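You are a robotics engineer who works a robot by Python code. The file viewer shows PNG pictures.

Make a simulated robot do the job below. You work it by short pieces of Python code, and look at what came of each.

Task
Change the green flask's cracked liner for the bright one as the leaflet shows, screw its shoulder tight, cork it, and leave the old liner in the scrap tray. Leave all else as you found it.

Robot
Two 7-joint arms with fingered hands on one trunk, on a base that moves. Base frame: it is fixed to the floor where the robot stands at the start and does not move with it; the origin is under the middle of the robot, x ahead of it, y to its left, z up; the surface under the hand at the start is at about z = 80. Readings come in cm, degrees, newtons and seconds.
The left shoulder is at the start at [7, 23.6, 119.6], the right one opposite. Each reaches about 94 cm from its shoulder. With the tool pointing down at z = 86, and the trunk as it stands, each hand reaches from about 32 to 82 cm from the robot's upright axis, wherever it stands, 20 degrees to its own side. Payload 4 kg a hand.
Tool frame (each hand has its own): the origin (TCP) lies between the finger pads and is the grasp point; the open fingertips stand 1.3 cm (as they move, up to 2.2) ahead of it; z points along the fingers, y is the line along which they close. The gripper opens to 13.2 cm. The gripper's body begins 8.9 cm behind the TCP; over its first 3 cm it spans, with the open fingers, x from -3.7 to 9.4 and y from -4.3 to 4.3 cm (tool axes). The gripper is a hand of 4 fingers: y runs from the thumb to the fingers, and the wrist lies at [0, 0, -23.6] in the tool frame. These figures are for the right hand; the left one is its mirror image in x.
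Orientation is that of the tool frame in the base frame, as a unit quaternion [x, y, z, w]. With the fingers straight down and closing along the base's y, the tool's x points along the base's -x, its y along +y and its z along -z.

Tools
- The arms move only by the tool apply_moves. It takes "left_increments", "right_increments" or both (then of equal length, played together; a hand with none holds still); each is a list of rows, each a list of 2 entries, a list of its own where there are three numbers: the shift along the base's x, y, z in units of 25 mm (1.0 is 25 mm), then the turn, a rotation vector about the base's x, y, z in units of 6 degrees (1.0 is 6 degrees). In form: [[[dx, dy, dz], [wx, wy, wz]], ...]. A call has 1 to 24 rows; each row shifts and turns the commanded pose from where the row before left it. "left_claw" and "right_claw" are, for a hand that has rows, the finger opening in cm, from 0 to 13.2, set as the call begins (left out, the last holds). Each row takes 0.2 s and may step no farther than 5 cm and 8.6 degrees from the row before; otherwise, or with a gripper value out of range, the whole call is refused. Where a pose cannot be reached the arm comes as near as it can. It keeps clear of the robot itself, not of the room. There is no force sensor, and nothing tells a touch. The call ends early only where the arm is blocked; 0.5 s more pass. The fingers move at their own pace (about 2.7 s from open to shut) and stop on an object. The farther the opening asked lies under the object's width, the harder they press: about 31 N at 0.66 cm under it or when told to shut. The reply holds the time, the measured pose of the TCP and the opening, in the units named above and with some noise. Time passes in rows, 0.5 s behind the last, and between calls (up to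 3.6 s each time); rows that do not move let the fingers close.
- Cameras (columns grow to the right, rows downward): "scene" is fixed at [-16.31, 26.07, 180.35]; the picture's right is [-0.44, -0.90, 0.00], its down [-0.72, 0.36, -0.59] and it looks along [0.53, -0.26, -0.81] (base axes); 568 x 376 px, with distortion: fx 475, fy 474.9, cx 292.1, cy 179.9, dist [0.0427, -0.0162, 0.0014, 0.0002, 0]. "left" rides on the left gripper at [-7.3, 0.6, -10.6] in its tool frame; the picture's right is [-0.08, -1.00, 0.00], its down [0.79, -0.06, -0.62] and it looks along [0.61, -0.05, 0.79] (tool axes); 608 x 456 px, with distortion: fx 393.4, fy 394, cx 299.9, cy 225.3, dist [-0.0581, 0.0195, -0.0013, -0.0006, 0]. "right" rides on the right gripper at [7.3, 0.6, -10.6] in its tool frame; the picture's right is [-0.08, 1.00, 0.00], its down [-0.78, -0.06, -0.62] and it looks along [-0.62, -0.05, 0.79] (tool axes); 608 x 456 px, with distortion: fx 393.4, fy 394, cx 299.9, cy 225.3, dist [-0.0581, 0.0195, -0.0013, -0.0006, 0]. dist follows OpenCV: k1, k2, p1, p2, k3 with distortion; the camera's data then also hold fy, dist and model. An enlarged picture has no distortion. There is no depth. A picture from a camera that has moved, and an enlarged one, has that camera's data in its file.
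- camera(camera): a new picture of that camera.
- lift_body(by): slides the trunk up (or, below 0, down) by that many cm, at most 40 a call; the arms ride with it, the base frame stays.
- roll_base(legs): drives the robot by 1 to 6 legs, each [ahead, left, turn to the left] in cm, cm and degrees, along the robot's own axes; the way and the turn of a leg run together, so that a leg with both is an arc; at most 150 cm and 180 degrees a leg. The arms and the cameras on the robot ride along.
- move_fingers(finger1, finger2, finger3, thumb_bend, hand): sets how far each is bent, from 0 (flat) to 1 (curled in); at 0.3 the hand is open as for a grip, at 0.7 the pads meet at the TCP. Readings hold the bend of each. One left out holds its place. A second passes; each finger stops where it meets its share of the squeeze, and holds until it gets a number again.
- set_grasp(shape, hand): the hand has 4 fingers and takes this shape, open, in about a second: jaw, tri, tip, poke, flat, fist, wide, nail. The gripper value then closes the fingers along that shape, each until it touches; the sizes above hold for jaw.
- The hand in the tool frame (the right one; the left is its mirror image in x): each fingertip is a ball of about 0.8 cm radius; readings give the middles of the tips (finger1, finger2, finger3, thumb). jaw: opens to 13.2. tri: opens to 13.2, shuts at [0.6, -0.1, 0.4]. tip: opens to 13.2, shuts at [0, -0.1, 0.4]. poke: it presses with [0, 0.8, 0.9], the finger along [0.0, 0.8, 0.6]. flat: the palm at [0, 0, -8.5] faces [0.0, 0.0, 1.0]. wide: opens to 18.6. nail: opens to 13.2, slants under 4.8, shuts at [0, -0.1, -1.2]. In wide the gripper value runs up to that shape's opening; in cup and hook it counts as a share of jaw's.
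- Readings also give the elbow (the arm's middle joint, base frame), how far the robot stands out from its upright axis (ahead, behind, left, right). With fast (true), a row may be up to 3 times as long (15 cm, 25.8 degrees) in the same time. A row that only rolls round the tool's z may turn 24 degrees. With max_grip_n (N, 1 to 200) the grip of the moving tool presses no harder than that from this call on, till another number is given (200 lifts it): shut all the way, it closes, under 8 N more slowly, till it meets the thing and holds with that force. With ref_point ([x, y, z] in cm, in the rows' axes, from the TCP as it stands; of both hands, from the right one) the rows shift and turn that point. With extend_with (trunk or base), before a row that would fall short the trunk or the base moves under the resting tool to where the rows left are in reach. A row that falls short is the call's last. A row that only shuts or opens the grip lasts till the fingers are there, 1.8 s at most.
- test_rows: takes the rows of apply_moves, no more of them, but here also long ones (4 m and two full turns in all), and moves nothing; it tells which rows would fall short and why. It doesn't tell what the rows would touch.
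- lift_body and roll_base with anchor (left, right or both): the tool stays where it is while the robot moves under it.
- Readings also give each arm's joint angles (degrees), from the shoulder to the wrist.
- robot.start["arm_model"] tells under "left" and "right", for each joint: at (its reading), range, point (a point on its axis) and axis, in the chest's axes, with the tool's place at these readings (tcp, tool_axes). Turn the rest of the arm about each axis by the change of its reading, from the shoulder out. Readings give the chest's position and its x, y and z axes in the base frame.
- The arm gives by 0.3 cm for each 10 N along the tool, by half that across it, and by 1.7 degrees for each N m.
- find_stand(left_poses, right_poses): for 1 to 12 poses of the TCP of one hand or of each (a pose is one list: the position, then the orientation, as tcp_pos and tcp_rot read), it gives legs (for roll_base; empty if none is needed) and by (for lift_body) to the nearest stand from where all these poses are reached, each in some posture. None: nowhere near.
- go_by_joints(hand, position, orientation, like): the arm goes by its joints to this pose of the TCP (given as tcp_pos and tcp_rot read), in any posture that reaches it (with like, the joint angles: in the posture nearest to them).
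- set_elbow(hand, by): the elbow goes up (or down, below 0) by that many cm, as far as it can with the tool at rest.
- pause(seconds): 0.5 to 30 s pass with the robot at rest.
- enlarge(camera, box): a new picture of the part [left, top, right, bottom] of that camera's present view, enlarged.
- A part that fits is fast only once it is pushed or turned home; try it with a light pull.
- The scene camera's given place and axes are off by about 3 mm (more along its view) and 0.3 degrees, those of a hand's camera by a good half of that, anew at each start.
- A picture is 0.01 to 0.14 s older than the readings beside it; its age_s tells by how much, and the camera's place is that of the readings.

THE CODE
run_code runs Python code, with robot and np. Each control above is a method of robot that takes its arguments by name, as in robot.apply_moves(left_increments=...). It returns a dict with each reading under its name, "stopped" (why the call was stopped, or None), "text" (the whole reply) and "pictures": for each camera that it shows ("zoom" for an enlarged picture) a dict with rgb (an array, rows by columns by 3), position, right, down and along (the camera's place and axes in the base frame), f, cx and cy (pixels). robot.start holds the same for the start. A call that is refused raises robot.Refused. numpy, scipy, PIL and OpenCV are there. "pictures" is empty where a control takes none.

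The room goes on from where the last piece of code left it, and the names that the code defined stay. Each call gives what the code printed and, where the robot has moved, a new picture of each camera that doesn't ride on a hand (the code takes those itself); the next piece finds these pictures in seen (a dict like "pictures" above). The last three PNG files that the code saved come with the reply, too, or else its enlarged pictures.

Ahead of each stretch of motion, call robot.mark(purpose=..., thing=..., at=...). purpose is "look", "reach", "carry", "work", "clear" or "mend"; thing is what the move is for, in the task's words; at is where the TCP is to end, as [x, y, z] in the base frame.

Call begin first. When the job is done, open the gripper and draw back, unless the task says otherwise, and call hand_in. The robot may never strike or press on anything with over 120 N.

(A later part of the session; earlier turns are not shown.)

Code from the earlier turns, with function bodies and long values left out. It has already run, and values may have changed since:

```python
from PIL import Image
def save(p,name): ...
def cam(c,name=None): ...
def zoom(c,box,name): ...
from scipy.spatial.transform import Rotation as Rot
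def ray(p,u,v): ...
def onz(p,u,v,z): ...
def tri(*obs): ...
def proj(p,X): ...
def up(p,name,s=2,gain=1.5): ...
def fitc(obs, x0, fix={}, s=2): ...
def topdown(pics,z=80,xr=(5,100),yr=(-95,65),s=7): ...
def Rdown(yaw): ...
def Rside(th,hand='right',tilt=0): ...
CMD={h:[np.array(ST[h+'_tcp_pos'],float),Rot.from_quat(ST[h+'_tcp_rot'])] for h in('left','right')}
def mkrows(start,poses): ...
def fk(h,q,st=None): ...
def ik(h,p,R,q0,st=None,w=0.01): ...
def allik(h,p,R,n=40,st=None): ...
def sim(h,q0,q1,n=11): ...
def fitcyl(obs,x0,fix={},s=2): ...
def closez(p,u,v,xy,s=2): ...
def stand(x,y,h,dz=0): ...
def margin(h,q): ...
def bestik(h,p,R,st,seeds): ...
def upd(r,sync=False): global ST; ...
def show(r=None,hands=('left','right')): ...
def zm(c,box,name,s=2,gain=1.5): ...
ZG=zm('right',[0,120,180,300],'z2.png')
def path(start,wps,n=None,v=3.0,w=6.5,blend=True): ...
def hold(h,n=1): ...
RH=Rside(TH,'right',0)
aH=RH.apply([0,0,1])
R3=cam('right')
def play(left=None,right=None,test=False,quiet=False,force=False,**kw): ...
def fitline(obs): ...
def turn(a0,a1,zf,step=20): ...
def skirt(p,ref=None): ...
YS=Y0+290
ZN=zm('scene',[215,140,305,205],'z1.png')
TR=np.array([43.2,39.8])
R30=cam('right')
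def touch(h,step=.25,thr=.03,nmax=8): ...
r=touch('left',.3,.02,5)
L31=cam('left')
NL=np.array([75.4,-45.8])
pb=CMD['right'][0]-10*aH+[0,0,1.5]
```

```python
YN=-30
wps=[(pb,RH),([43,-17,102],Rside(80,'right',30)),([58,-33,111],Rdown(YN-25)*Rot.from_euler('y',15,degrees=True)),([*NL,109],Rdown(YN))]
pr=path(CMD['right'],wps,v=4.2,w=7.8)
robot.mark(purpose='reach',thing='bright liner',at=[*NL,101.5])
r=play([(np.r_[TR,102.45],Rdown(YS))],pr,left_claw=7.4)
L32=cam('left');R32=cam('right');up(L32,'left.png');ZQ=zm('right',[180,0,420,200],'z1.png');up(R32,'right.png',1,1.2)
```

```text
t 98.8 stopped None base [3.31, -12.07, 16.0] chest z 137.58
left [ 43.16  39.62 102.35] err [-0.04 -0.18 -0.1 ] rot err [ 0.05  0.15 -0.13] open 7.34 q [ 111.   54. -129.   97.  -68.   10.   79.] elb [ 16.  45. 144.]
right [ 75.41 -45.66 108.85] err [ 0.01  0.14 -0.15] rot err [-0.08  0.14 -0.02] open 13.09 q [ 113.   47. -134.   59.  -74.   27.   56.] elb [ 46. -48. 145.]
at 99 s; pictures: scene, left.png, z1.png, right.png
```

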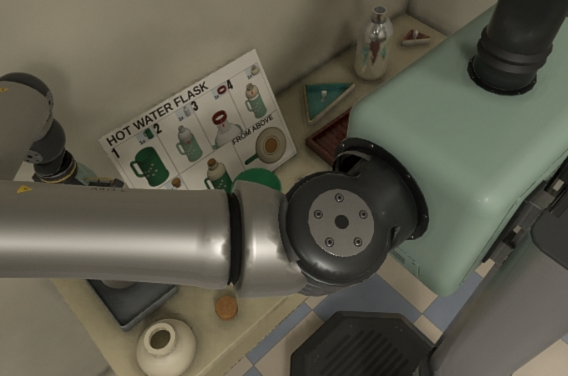

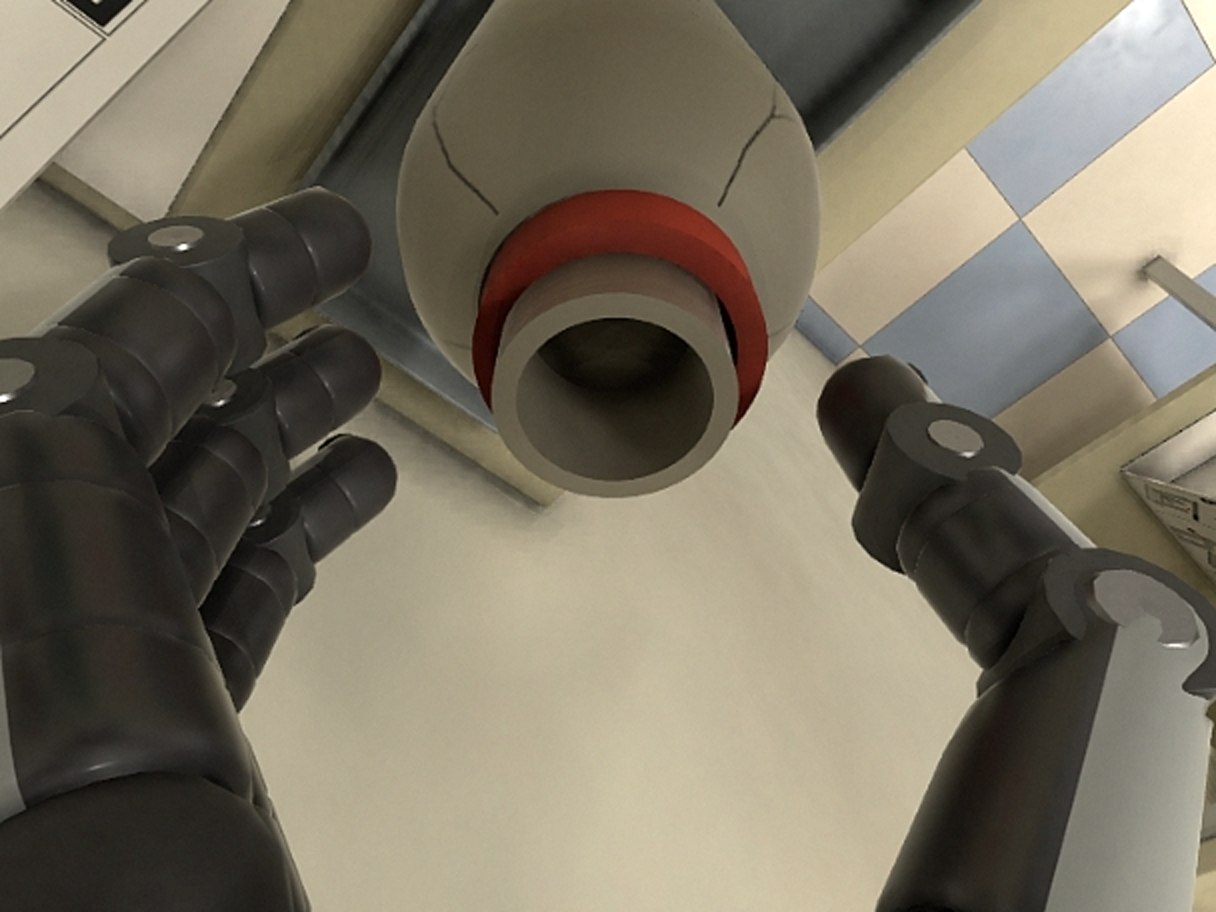

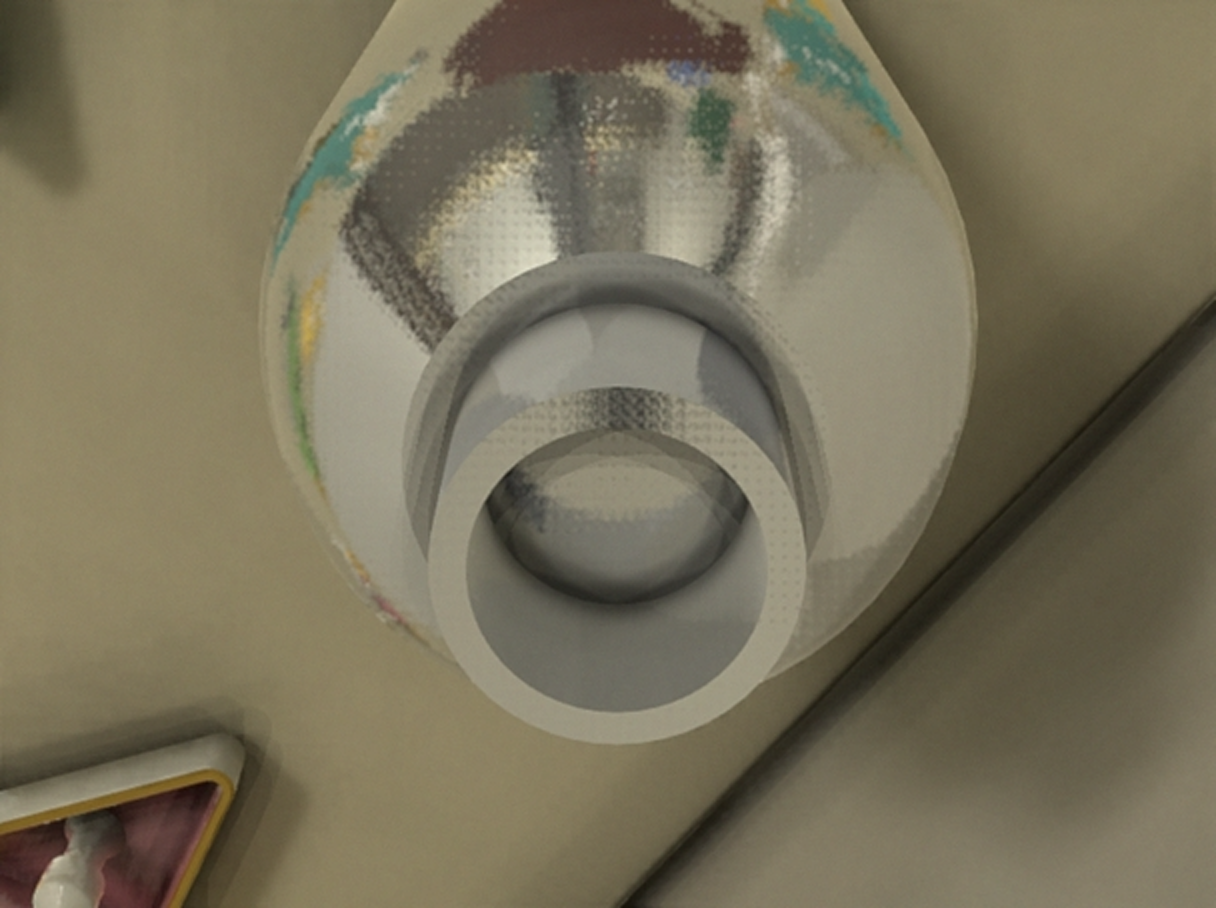

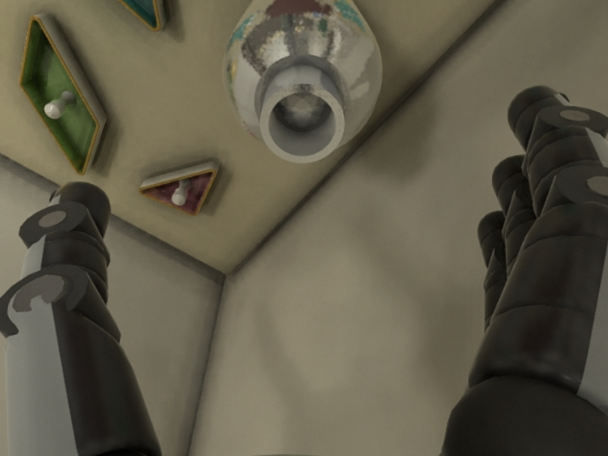

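```python
print('new top',fitc([(ZQ,[(428,565),(617,387),(806,565),(617,744)])],[75,-45,102.3,2],{'r':2.0}),fitc([(ZQ,[(467,570),(617,429),(768,570),(617,713)])],[75,-45,102.3,1.6],{'r':1.6}),fitc([(ZQ,[(428,565),(617,387),(806,565),(617,744)])],[75,-45,102.3,2],{'z':102.35}))
print('with ZG',fitc([(ZQ,[(428,565),(617,387),(806,565),(617,744)]),(ZG,[(0,697),(100,735),(150,800),(90,838),(10,812)])],[75,-45,102,2]))
print('ledge',fitc([(ZQ,[(403,480),(617,252),(832,490),(460,318),(775,325)])],[75,-45,99.4,2.6],{'r':2.6}))
print('old top',fitc([(L32,[(492,395),(615,293),(738,392),(615,498)])],[43,39.8,102.6,2],{'r':2.0}))
print('ring top',fitc([(L32,[(472,355),(620,219),(768,352),(740,425),(490,408),(725,255)])],[43,39.8,101.1,2.6],{'r':2.6}))
print('ring bot',fitc([(L32,[(620,190),(520,222),(720,230),(485,275)])],[43,39.8,99.9,2.6],{'r':2.6,'x':43.1}))
ZR=zm('left',[220,80,400,260],'z1.png');up(R30,'right.png')
```

```text
new top (array([ 75.74, -45.8 , 102.13,   2.  ]), np.float64(0.001)) (array([ 75.78, -45.82, 102.07,   1.6 ]), np.float64(0.0)) (array([ 75.66, -45.75, 102.35,   1.97]), np.float64(0.001))
with ZG (array([ 75.76, -45.78, 102.1 ,   1.92]), np.float64(0.106))
ledge (array([ 75.88, -45.9 ,  98.94,   2.6 ]), np.float64(0.019))
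old top (array([ 42.88,  40.  , 102.41,   2.  ]), np.float64(0.006))
ring top (array([ 42.76,  40.06, 101.1 ,   2.6 ]), np.float64(0.019))
ring bot (array([43.1 , 40.33, 98.49,  2.6 ]), np.float64(0.072))
at 99 s; pictures: z1.png, right.png
```

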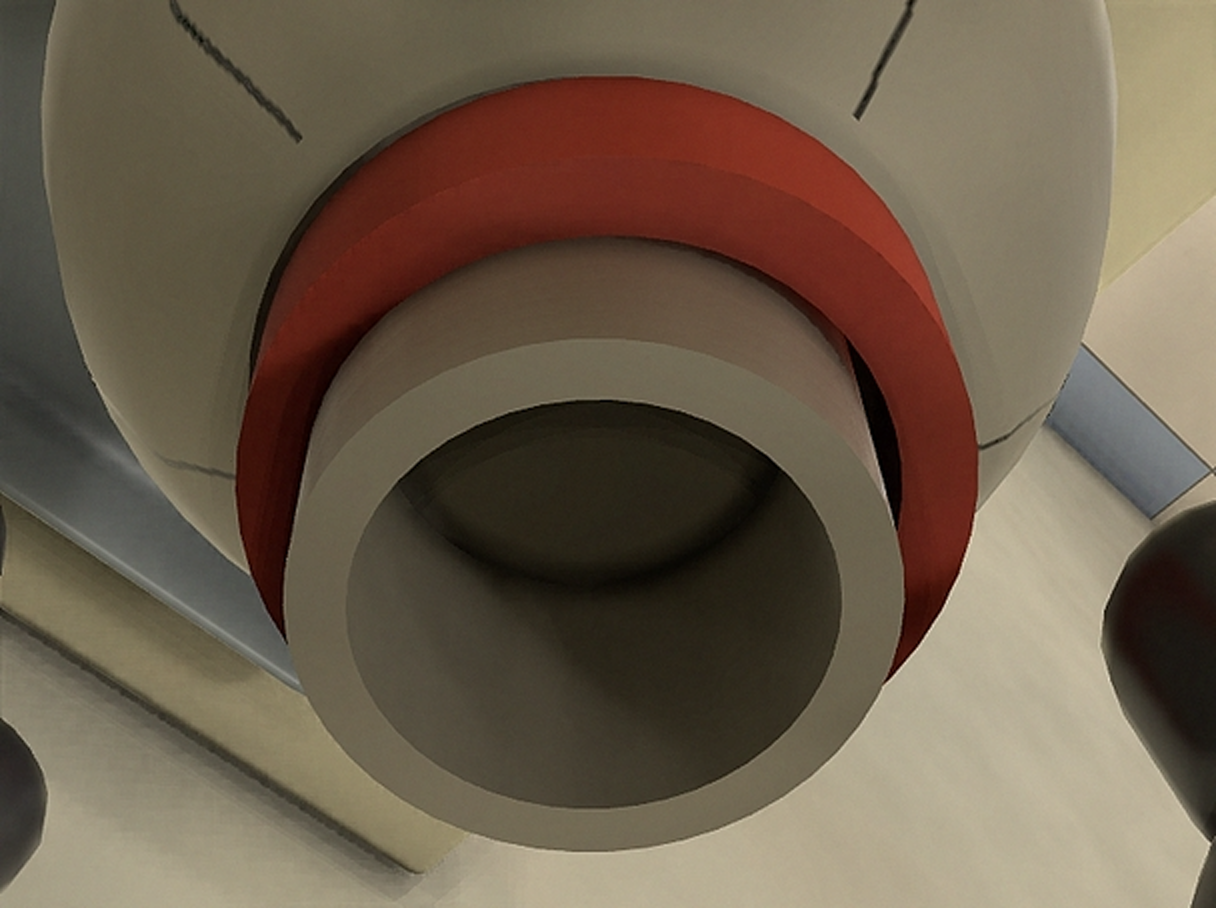

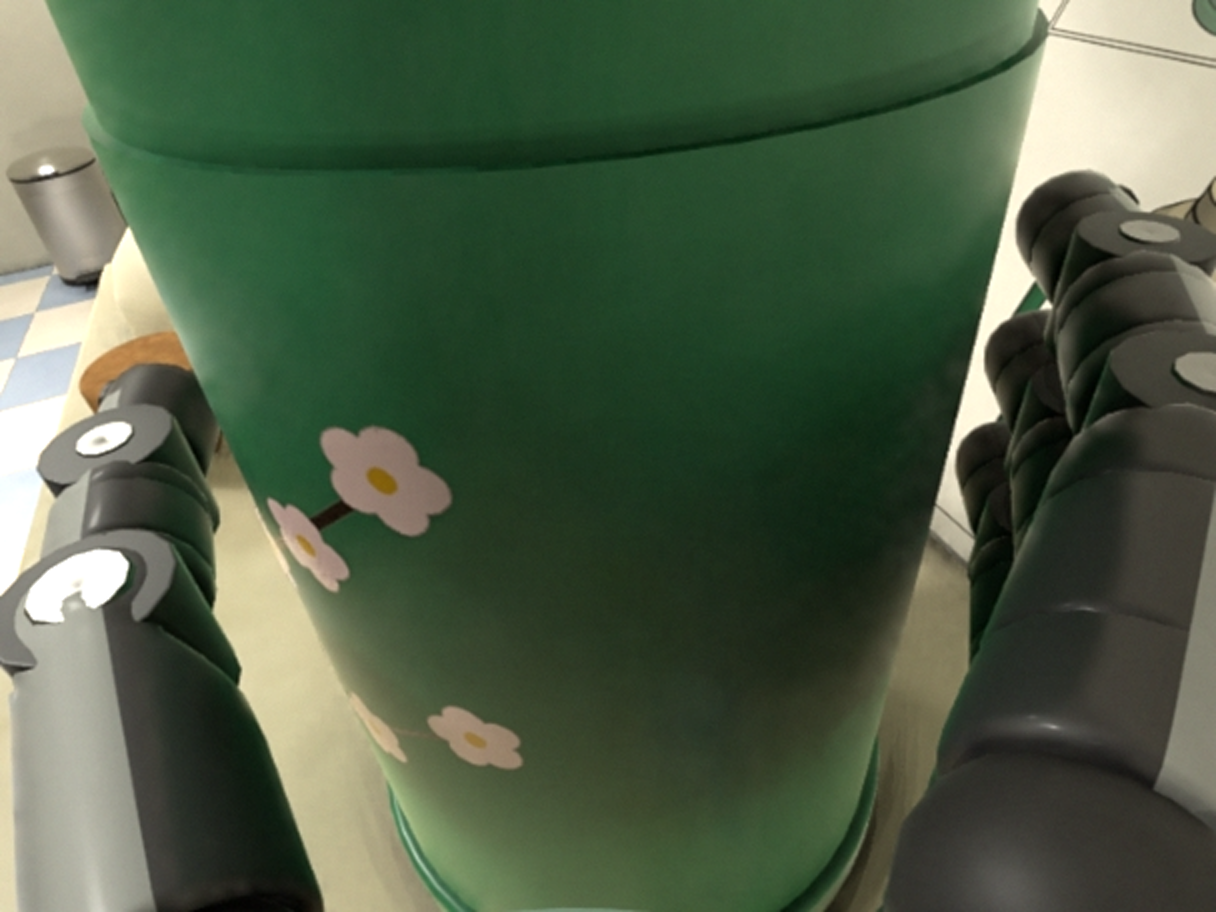

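```python
RG=np.array([42.8,40.12]);NL=np.array([75.7,-45.85])
robot.mark(purpose='reach',thing='ring and bright liner',at=[*NL,101.5])
r=play(path(CMD['left'],[([*RG,100.98],Rdown(YS))],n=4),path(CMD['right'],[([*NL,101.55],Rdown(YN))],n=6),right_claw=6.3)
r=play(hold('left'),left_claw=2.5,max_grip_n=12);print(r['left_fingertips'])
r=play(None,hold('right'),right_claw=1.8,max_grip_n=30);print(r['right_fingertips'])
L33=cam('left');R33=cam('right')
Image.fromarray(np.clip(np.hstack([L33['rgb'],R33['rgb']])*1.4,0,255).astype(np.uint8)).save('z1.png')
```

```text
t 100.9 stopped None base [3.31, -12.07, 16.0] chest z 137.36
left [ 42.87  40.01 100.82] err [ 0.07 -0.11 -0.16] rot err [ 0.05  0.15 -0.13] open 7.34 q [ 109.   55. -127.   96.  -68.    8.   78.] elb [ 16.  45. 142.]
right [ 75.8  -45.7  101.45] err [ 0.1   0.15 -0.1 ] rot err [-0.08  0.14 -0.02] open 6.36 q [ 102.   47. -130.   55.  -68.   24.   56.] elb [ 48. -48. 141.]
t 102.4 stopped None base [3.31, -12.07, 16.0] chest z 137.36
left [ 42.86  40.01 100.81] err [ 0.06 -0.11 -0.17] rot err [ 0.05  0.15 -0.13] open 4.36 q [ 109.   55. -127.   96.  -68.    8.   78.] elb [ 16.  45. 142.]
[[-2.22, 2.77, 0.42], [-0.02, 3.45, 0.52], [2.28, 2.5, 0.39], [0.01, -3.02, 0.27]]
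t 103.9 stopped None base [3.31, -12.07, 16.0] chest z 137.36
right [ 75.8  -45.76 101.44] err [ 0.1   0.09 -0.11] rot err [ 0.08 -0.14 -0.02] open 3.11 q [ 102.   47. -130.   55.  -68.   24.   56.] elb [ 48. -48. 140.]
[[2.29, 1.33, 0.22], [0.0, 2.91, 0.52], [-2.36, 1.7, 0.23], [-0.01, -2.15, 0.14]]
at 104 s; pictures: scene, left.png, right.png, z1.png
```

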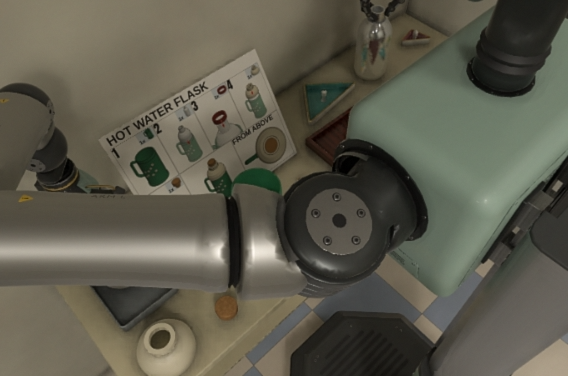

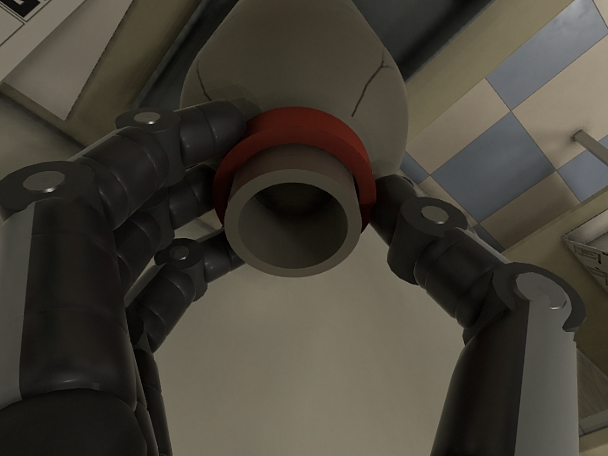

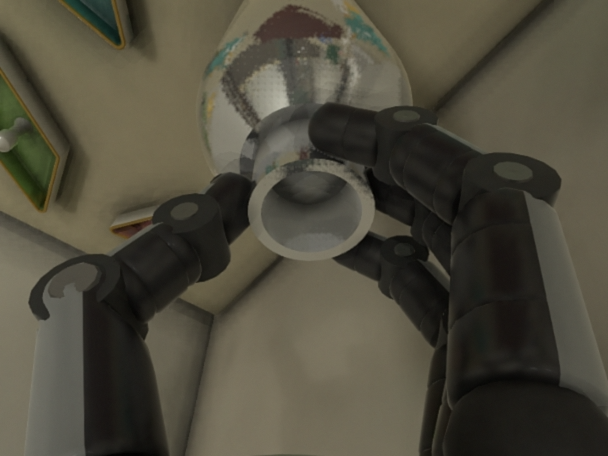

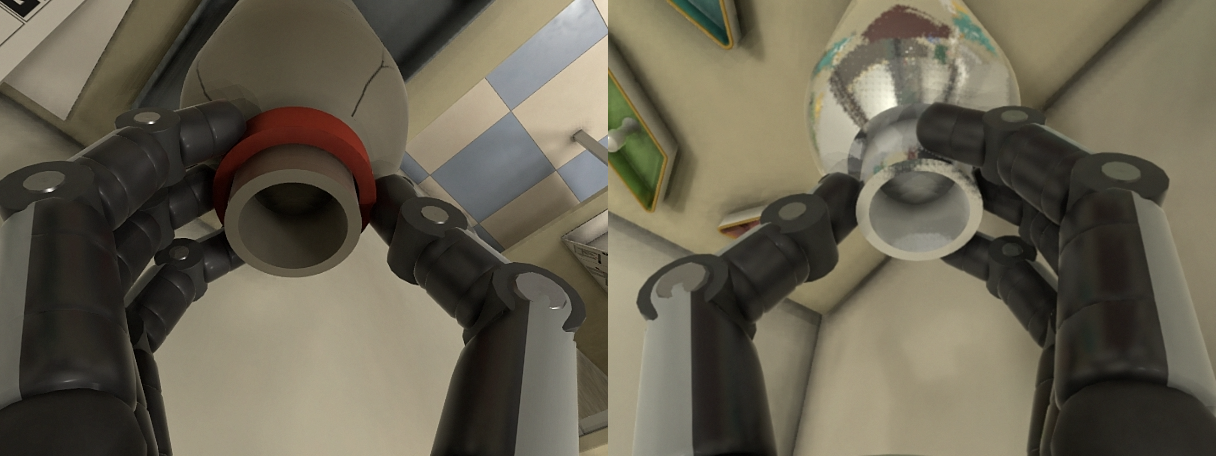

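```python
robot.mark(purpose='carry',thing='ring and bright liner',at=[*NL,106.5])
D=(.25,.7,1.4,2.2,3.1,4.0,4.8)
r=play([(np.r_[RG,100.98+d],Rdown(YS)) for d in D],[(np.r_[NL,101.55+d],Rdown(YN)) for d in D]);print(r['left_fingertips'],r['right_fingertips'])
L34=cam('left');R34=cam('right')
Image.fromarray(np.clip(np.hstack([L34['rgb'],R34['rgb']])*1.4,0,255).astype(np.uint8)).save('z1.png')
print('body R30',fitcyl([(R30,[(110,178),(200,380),(378,745),(1028,110),(958,420),(885,715)])],[39.2,7.5,5.4],{'r':5.41}))
```

```text
t 105.8 stopped None base [3.31, -12.07, 16.0] chest z 137.36
left [ 42.79  39.88 105.64] err [-0.01 -0.24 -0.14] rot err [ 0.05  0.15 -0.13] open 4.24 q [ 114.   56. -124.   98.  -74.   11.   78.] elb [ 15.  45. 144.]
right [ 75.74 -45.94 106.37] err [ 0.04 -0.09  0.02] rot err [-0.11  0.03 -0.02] open 2.77 q [ 108.   47. -130.   56.  -74.   24.   54.] elb [ 47. -48. 143.]
[[-2.26, 2.67, 0.41], [-0.02, 3.45, 0.52], [2.29, 2.32, 0.36], [0.01, -3.02, 0.27]] [[2.26, 1.2, 0.4], [-0.04, 2.75, 0.64], [-2.29, 1.65, 0.49], [-0.02, -2.18, 0.27]]
body R30 (array([39.2 ,  7.51,  5.41]), array([ 0.02,  0.03, -0.05, -0.03, -0.  ,  0.03]))
at 106 s; pictures: scene, left.png, right.png, z1.png
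```

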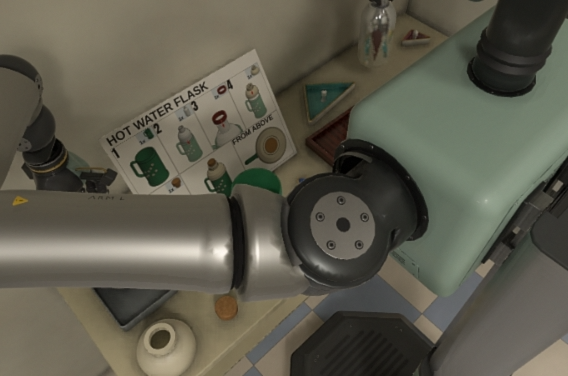

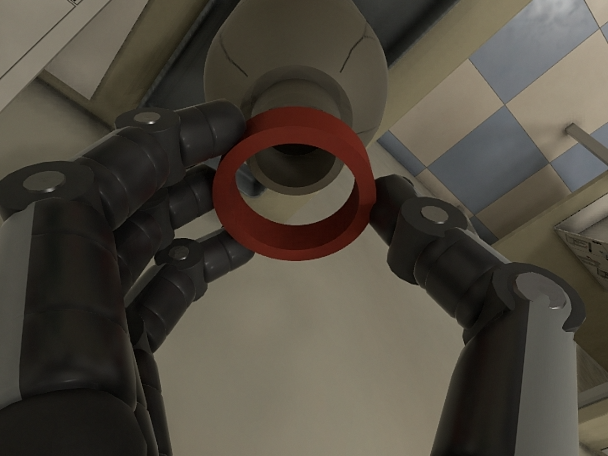

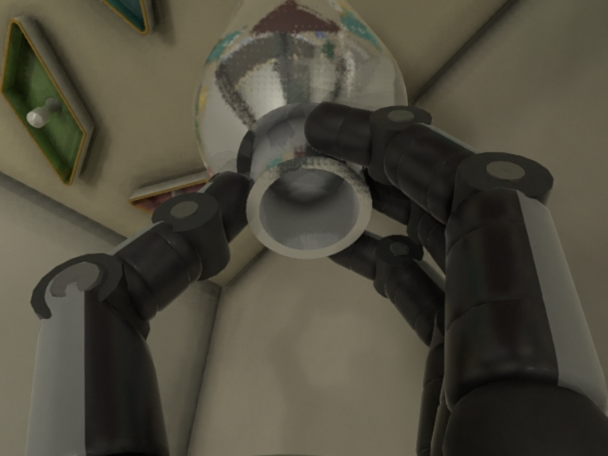

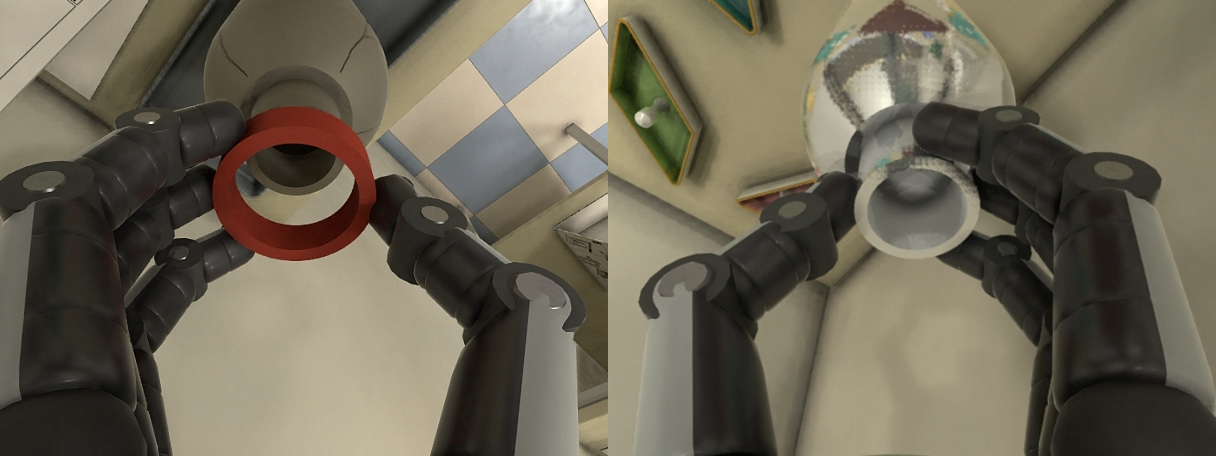

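```python
FX=np.array([39.3,7.7]);YR=-35;YW=112
off=Rdown(YR).apply([0,0.3,0])[:2]
pr=path(CMD['right'],[([66,-36,115],Rdown(YN)),([49,-8,121],Rdown(YR)),([*(FX-off),120.6],Rdown(YR))],v=3.6)
pl=path(CMD['left'],[([33,27.5,106],Rdown(YW))],n=len(pr));print(len(pr))
robot.mark(purpose='carry',thing='bright liner',at=[*FX,120.6])
r=play(pl,pr);print(r['left_fingertips'],r['right_fingertips'])
L35=cam('left');R35=cam('right');up(L35,'left.png');up(R35,'right.png',2,1.2)
uv=proj(L35,[*FX,98])[0];ZS1=zm('left',[uv[0]-110,uv[1]-80,uv[0]+110,min(456,uv[1]+100)],'z1.png')
```

```text
21
t 111.2 stopped None base [3.31, -12.07, 16.0] chest z 137.54
left [ 32.81  27.52 105.89] err [-0.19  0.02 -0.11] rot err [-0.32 -0.06 -0.08] open 4.2 q [ 122.   59. -130.  132.  -71.    4.  -16.] elb [ 13.  45. 146.]
right [ 39.19   7.53 120.48] err [ 0.06  0.08 -0.12] rot err [-0.22  0.07 -0.02] open 2.75 q [ 127.   -0. -102.  104.  -69.   32.  158.] elb [ 42. -22. 158.]
[[-2.29, 2.54, 0.47], [-0.05, 3.25, 0.5], [2.35, 2.22, 0.34], [0.01, -3.02, 0.27]] [[2.26, 1.2, 0.4], [-0.04, 2.75, 0.64], [-2.32, 1.5, 0.3], [-0.02, -2.18, 0.27]]
at 111 s; pictures: scene, left.png, right.png, z1.png
```

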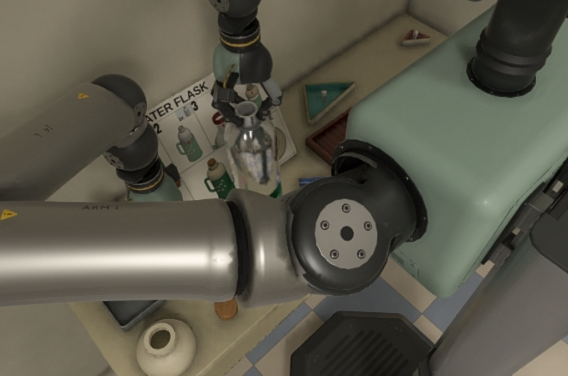

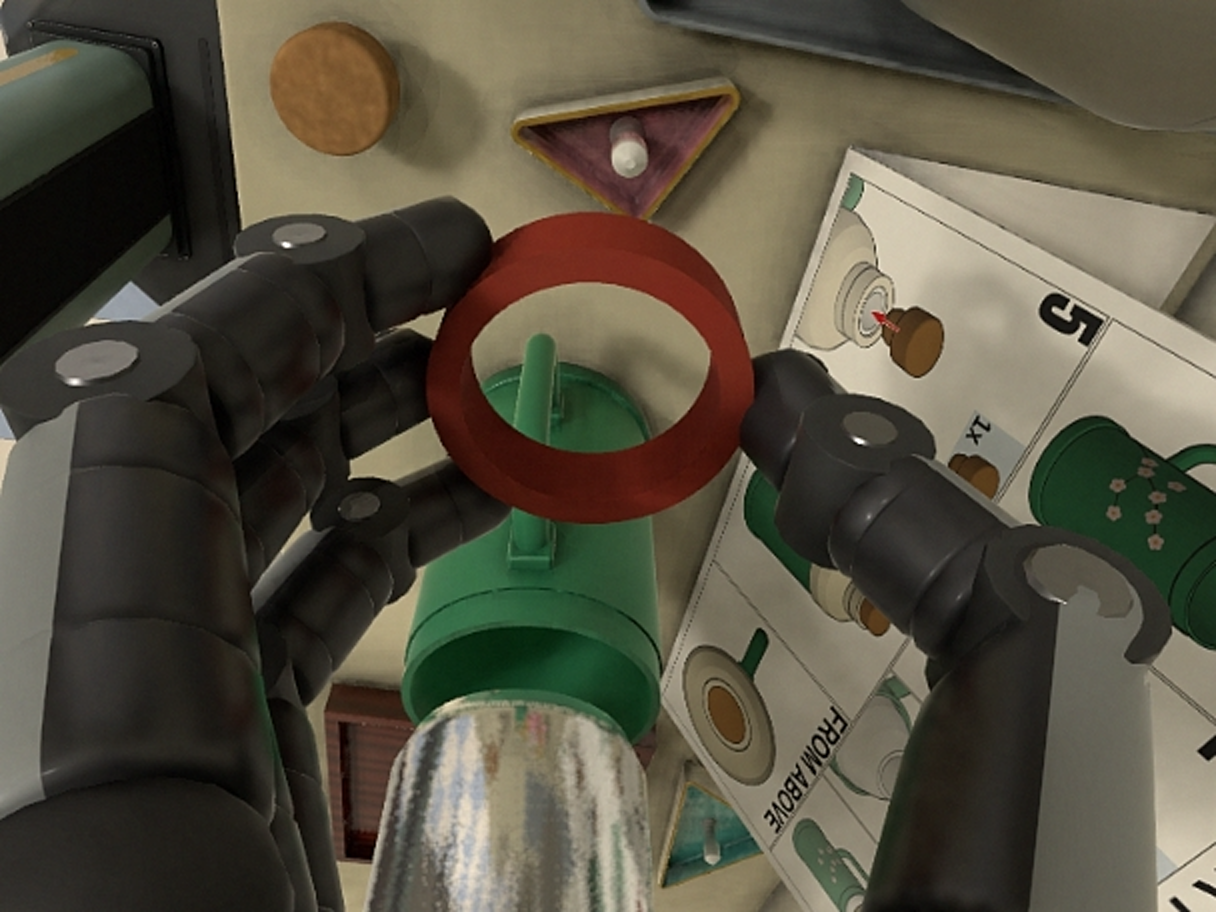

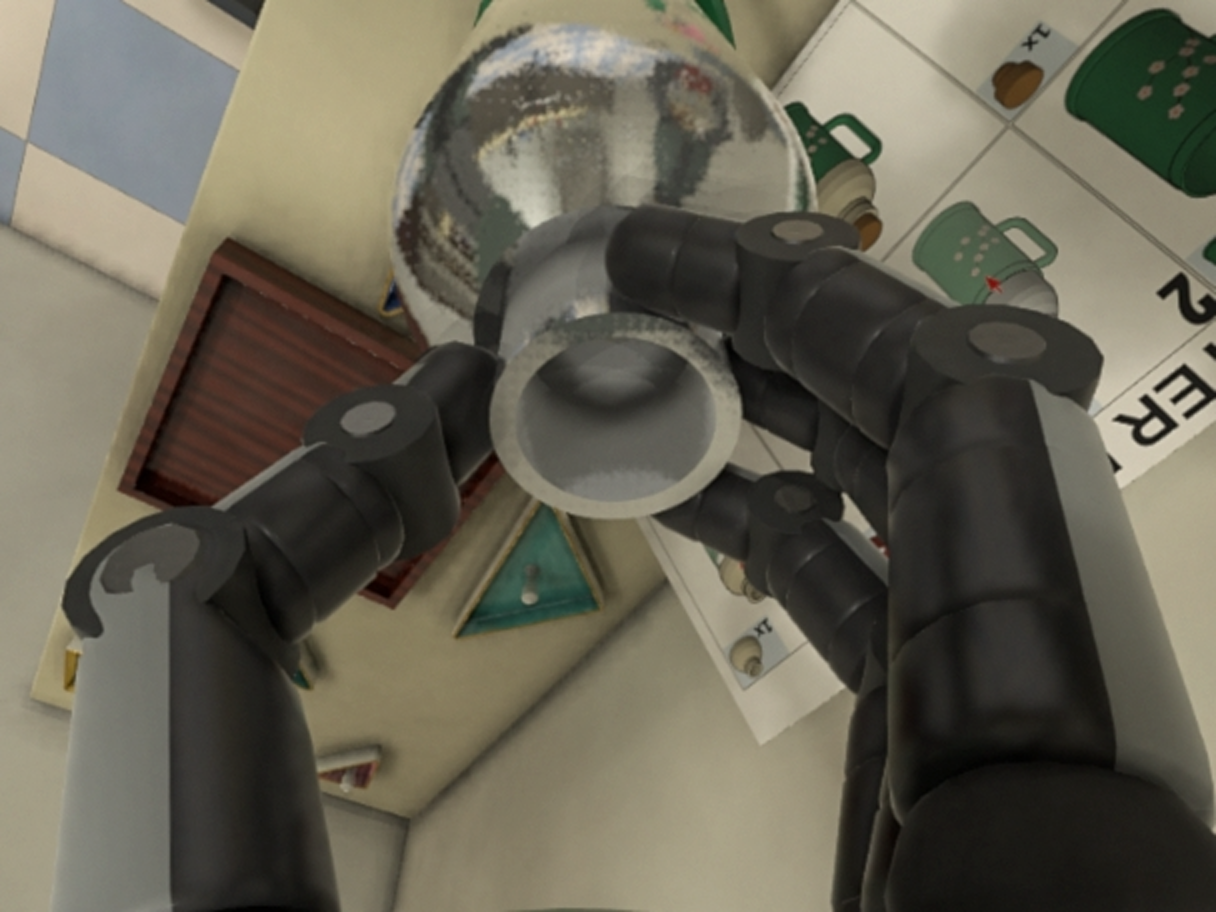

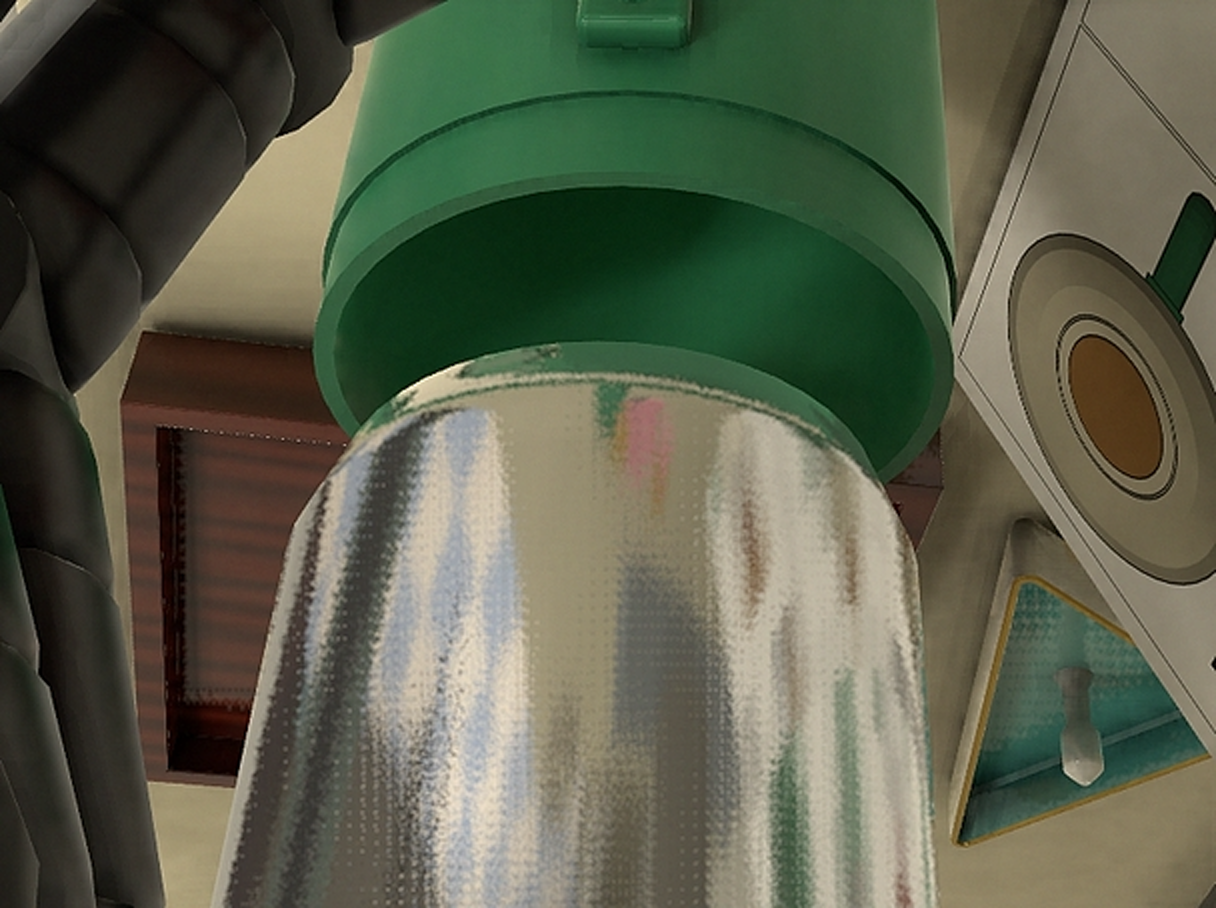

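```python
rim=[(314,350),(350,268),(470,195),(620,172),(800,205),(915,280),(953,365),(900,472),(345,432)]
print('rim',fitc([(ZS1,rim)],[39.3,7.7,97.2,5.4],{'z':97.2}),fitc([(ZS1,rim)],[39.3,7.7,97.2,5.4],{'r':5.4}))
ft=[(400,392),(470,355),(590,341),(720,355),(800,390),(845,428)]
for z in(98.9,99.1): print('foot',fitc([(ZS1,ft)],[39.3,7.7,99,4],{'z':z}))
for nm,pts in(('low',[(292,535),(917,560)]),('high',[(213,900),(940,900)])):
    print(nm,fitcyl([(ZS1,pts)],[39.3,7.7,4.75],{'y':7.7})[0],closez(ZS1,*pts[0],FX))
print('top',fitc([(R35,[(491,412),(617,313),(742,412),(617,519)])],[39.3,7.7,121.3,2],{'r':2.0}))
ZT=zm('scene',[205,95,305,205],'z1.png');ZU=zm('right',[170,0,430,130],'z2.png',2,1.2)
```

```text
rim (array([39.81,  7.18, 97.2 ,  5.43]), np.float64(0.019)) (array([39.74,  7.35, 97.32,  5.4 ]), np.float64(0.019))
foot (array([39.86,  6.4 , 98.9 ,  4.31]), np.float64(0.031))
foot (array([39.74,  6.71, 99.1 ,  4.27]), np.float64(0.031))
low [39.39  7.7   4.77] (np.float64(101.18693606253268), np.float64(4.678954273802584))
high [39.46  7.7   4.8 ] (np.float64(106.17873495911287), np.float64(4.63753104408363))
top (array([ 39.34,   7.7 , 121.09,   2.  ]), np.float64(0.01))
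at 111 s; pictures: z1.png, z2.png
```

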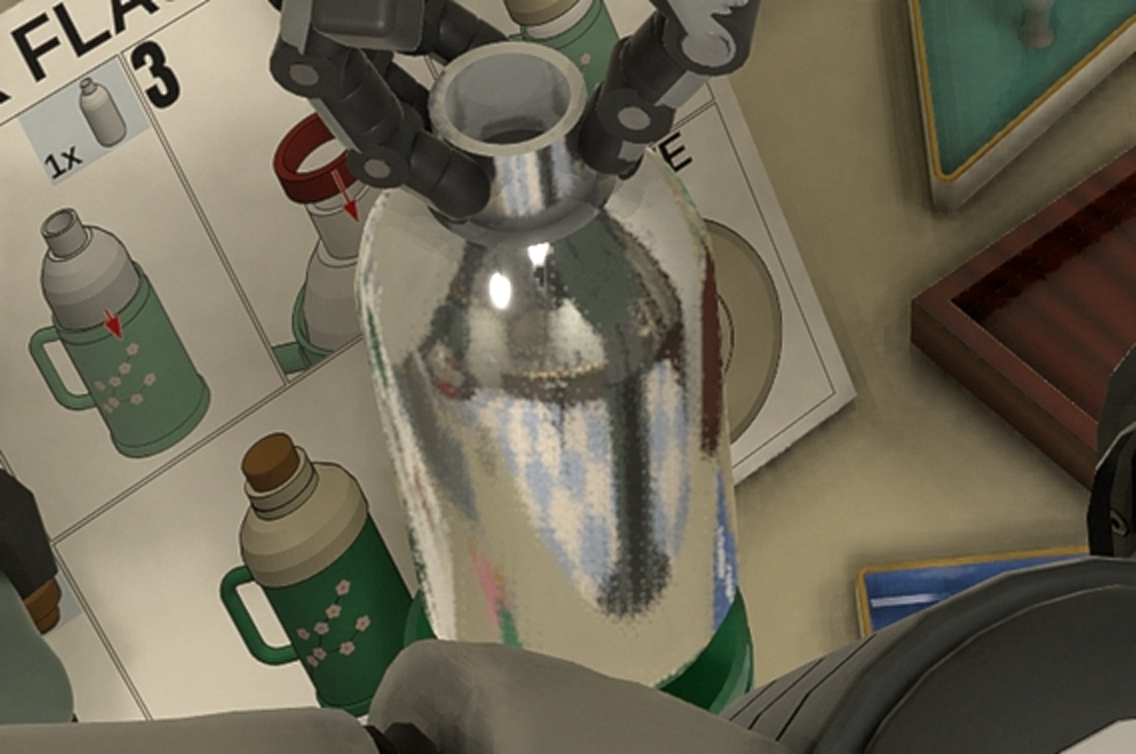

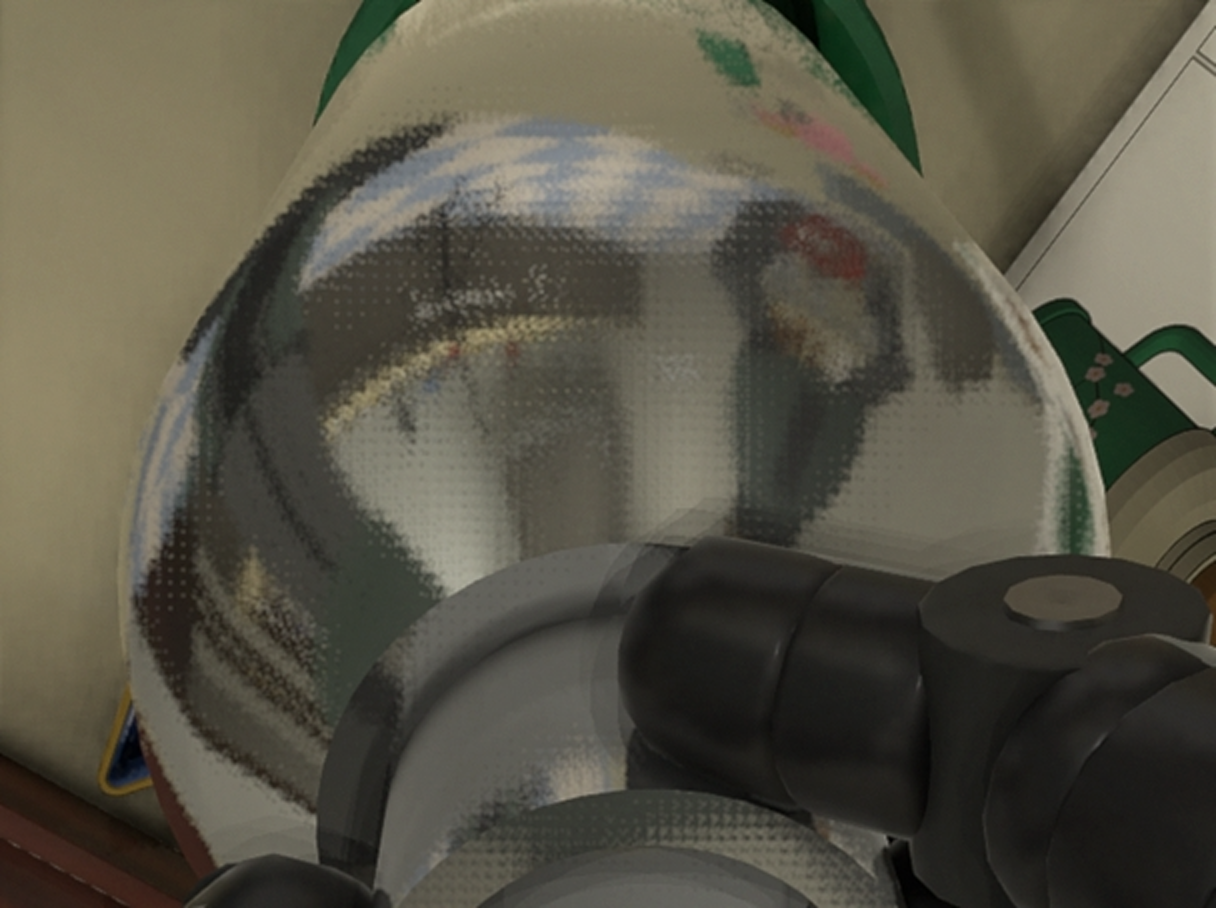

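```python
def lat(p,a,b,s=2):
    """sideways place of the middle between two outline points, at the flask's axis"""
    ds=[]
    for u,v in(a,b):
        c,d=ray(p,(u+.5)/s-.5,(v+.5)/s-.5);ds.append(d[:2]/np.linalg.norm(d[:2]))
    m=ds[0]+ds[1];m/=np.linalg.norm(m);w=FX-c[:2];n=np.array([-m[1],m[0]])
    half=np.arccos(ds[0]@ds[1])/2
    return n,round(-(w@n),2),'r',round(np.linalg.norm(w)*np.sin(half),2),'z',round(closez(p,*a,FX,s)[0],1),round(closez(p,*b,FX,s)[0],1)
print('scene liner low',lat(ZT,(424,600),(738,580)));print('scene liner high',lat(ZT,(360,300),(718,280)));print('scene rim',lat(ZT,(405,642),(753,660)))
print('scene rim before',lat(ZN,(231,580),(816,560)))
print('left liner',lat(ZS1,(292,535),(917,560)));print('left rim',lat(ZS1,(314,350),(953,365)))
print('right liner low',lat(ZU,(375,50),(810,40)));print('right liner high',lat(ZU,(215,315),(1005,285)))
print('right rim',fitc([(ZU,[(362,3),(338,55),(316,122),(868,5),(900,75),(920,168)])],[39.3,7.7,97.2,5.4],{'z':97.2,'r':5.4}))
```

```text
scene liner low (array([0.33, 0.94]), np.float64(-0.95), 'r', np.float64(4.77), 'z', np.float64(100.6), np.float64(100.2))
scene liner high (array([0.32, 0.95]), np.float64(-0.65), 'r', np.float64(4.81), 'z', np.float64(114.5), np.float64(114.0))
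scene rim (array([0.33, 0.95]), np.float64(-0.75), 'r', np.float64(5.35), 'z', np.float64(98.7), np.float64(95.9))
scene rim before (array([0.32, 0.95]), np.float64(-0.64), 'r', np.float64(5.35), 'z', np.float64(98.3), np.float64(97.1))
left liner (array([0.94, 0.35]), np.float64(0.08), 'r', np.float64(4.76), 'z', np.float64(101.2), np.float64(101.0))
left rim (array([0.94, 0.35]), np.float64(0.31), 'r', np.float64(5.29), 'z', np.float64(98.1), np.float64(97.7))
right liner low (array([0.66, 0.75]), np.float64(-0.44), 'r', np.float64(4.56), 'z', np.float64(99.9), np.float64(94.0))
right liner high (array([0.63, 0.78]), np.float64(-0.12), 'r', np.float64(4.71), 'z', np.float64(114.2), np.float64(113.0))
right rim (array([39.33,  7.5 , 97.2 ,  5.4 ]), np.float64(0.042))
at 111 s; pictures: none, as the robot has not moved
```

```python
RI=Rot.from_rotvec(np.radians([0.49,-0.82,0]))*Rdown(YR);PI=CMD['right'][0][:2].copy()
robot.mark(purpose='carry',thing='bright liner',at=[*PI,102.6])
r=play(None,[(np.r_[PI,z],RI) for z in (120.2,119.4,118.6,117.8,117,116.2)]);print(r['right_fingertips'])
L36=cam('left');ZS2=zm('left',[uv[0]-110,uv[1]-80,uv[0]+110,min(456,uv[1]+100)],'z1.png');R36=cam('right')
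```

```text
t 112.8 stopped None base [3.31, -12.07, 16.0] chest z 137.54
right [ 39.18   7.64 116.02] err [ 0.05  0.19 -0.18] rot err [-0.19  0.25 -0.17] open 2.58 q [ 122.   -1. -104.  106.  -67.   26.  160.] elb [ 44. -20. 155.]
[[2.29, 1.12, 0.25], [0.06, 2.75, 0.53], [-2.32, 1.5, 0.3], [0.03, -2.23, 0.38]]
at 113 s; pictures: scene, left.png, z1.png, right.png
```

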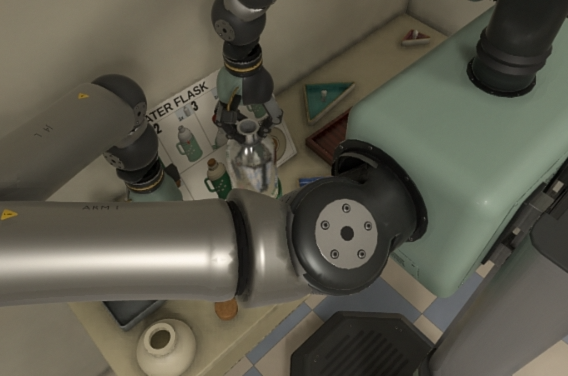

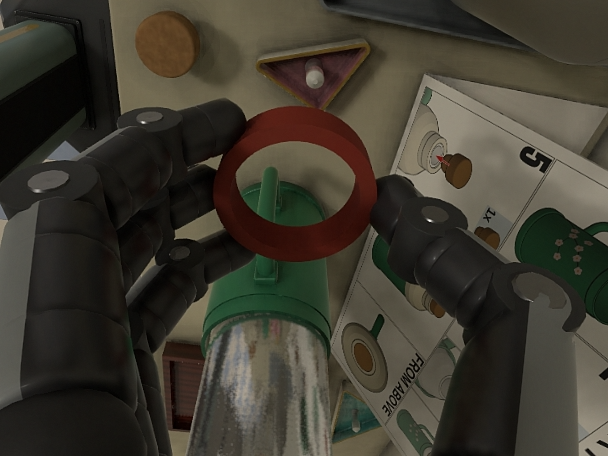

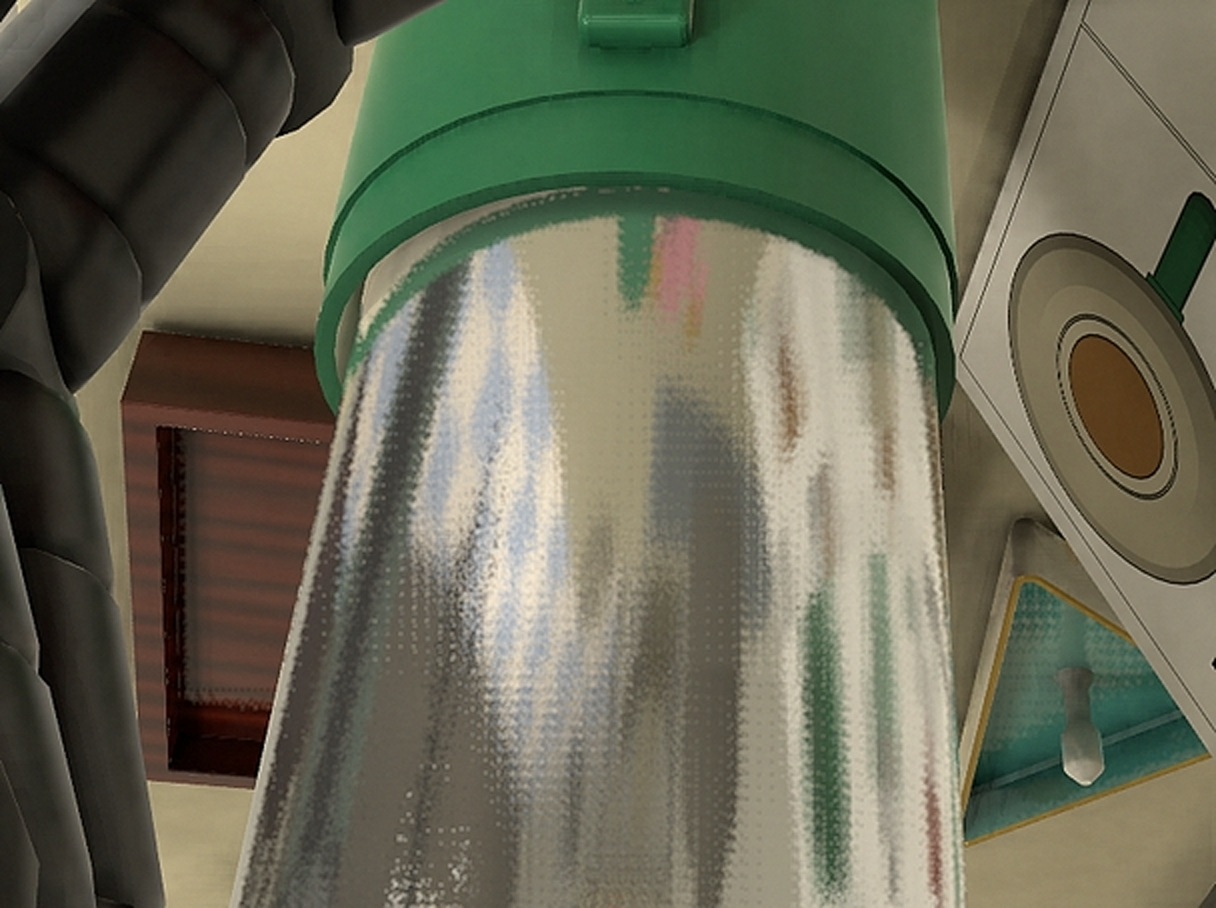

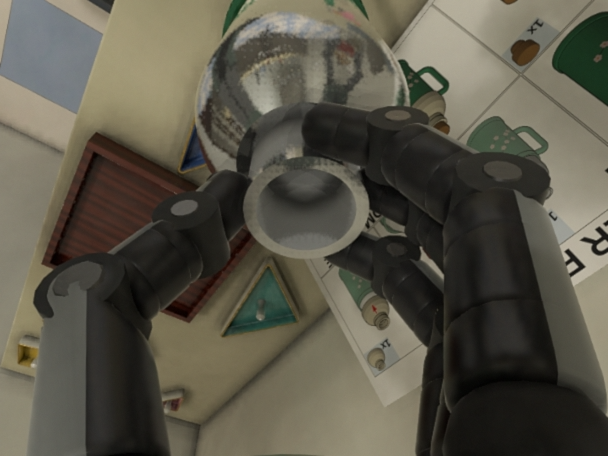

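```python
pr=path(CMD['right'],[([*PI,103.6],RI)],v=2.2)+[(np.r_[PI,z],RI) for z in (103.15,102.85,102.6)]
r=play(None,pr);print(r['right_fingertips'])
if r['right_tcp_pos'][2]-102.6<0.03: r=touch('right',.25,.03,3)
L37=cam('left');ZS3=zm('left',[uv[0]-110,uv[1]-80,uv[0]+110,min(456,uv[1]+100)],'z1.png');R37=cam('right')
```

```text
t 115.3 stopped None base [3.31, -12.07, 16.0] chest z 137.42
right [ 39.22   7.54 102.98] err [0.09 0.09 0.38] rot err [ 0.1   0.03 -0.17] open 2.6 q [ 110.   -6. -115.  104.  -59.   11.  161.] elb [ 46. -17. 148.]
[[2.29, 1.12, 0.25], [0.06, 2.75, 0.53], [-2.32, 1.5, 0.3], [0.03, -2.23, 0.38]]
at 115 s; pictures: scene, left.png, z1.png, right.png
```

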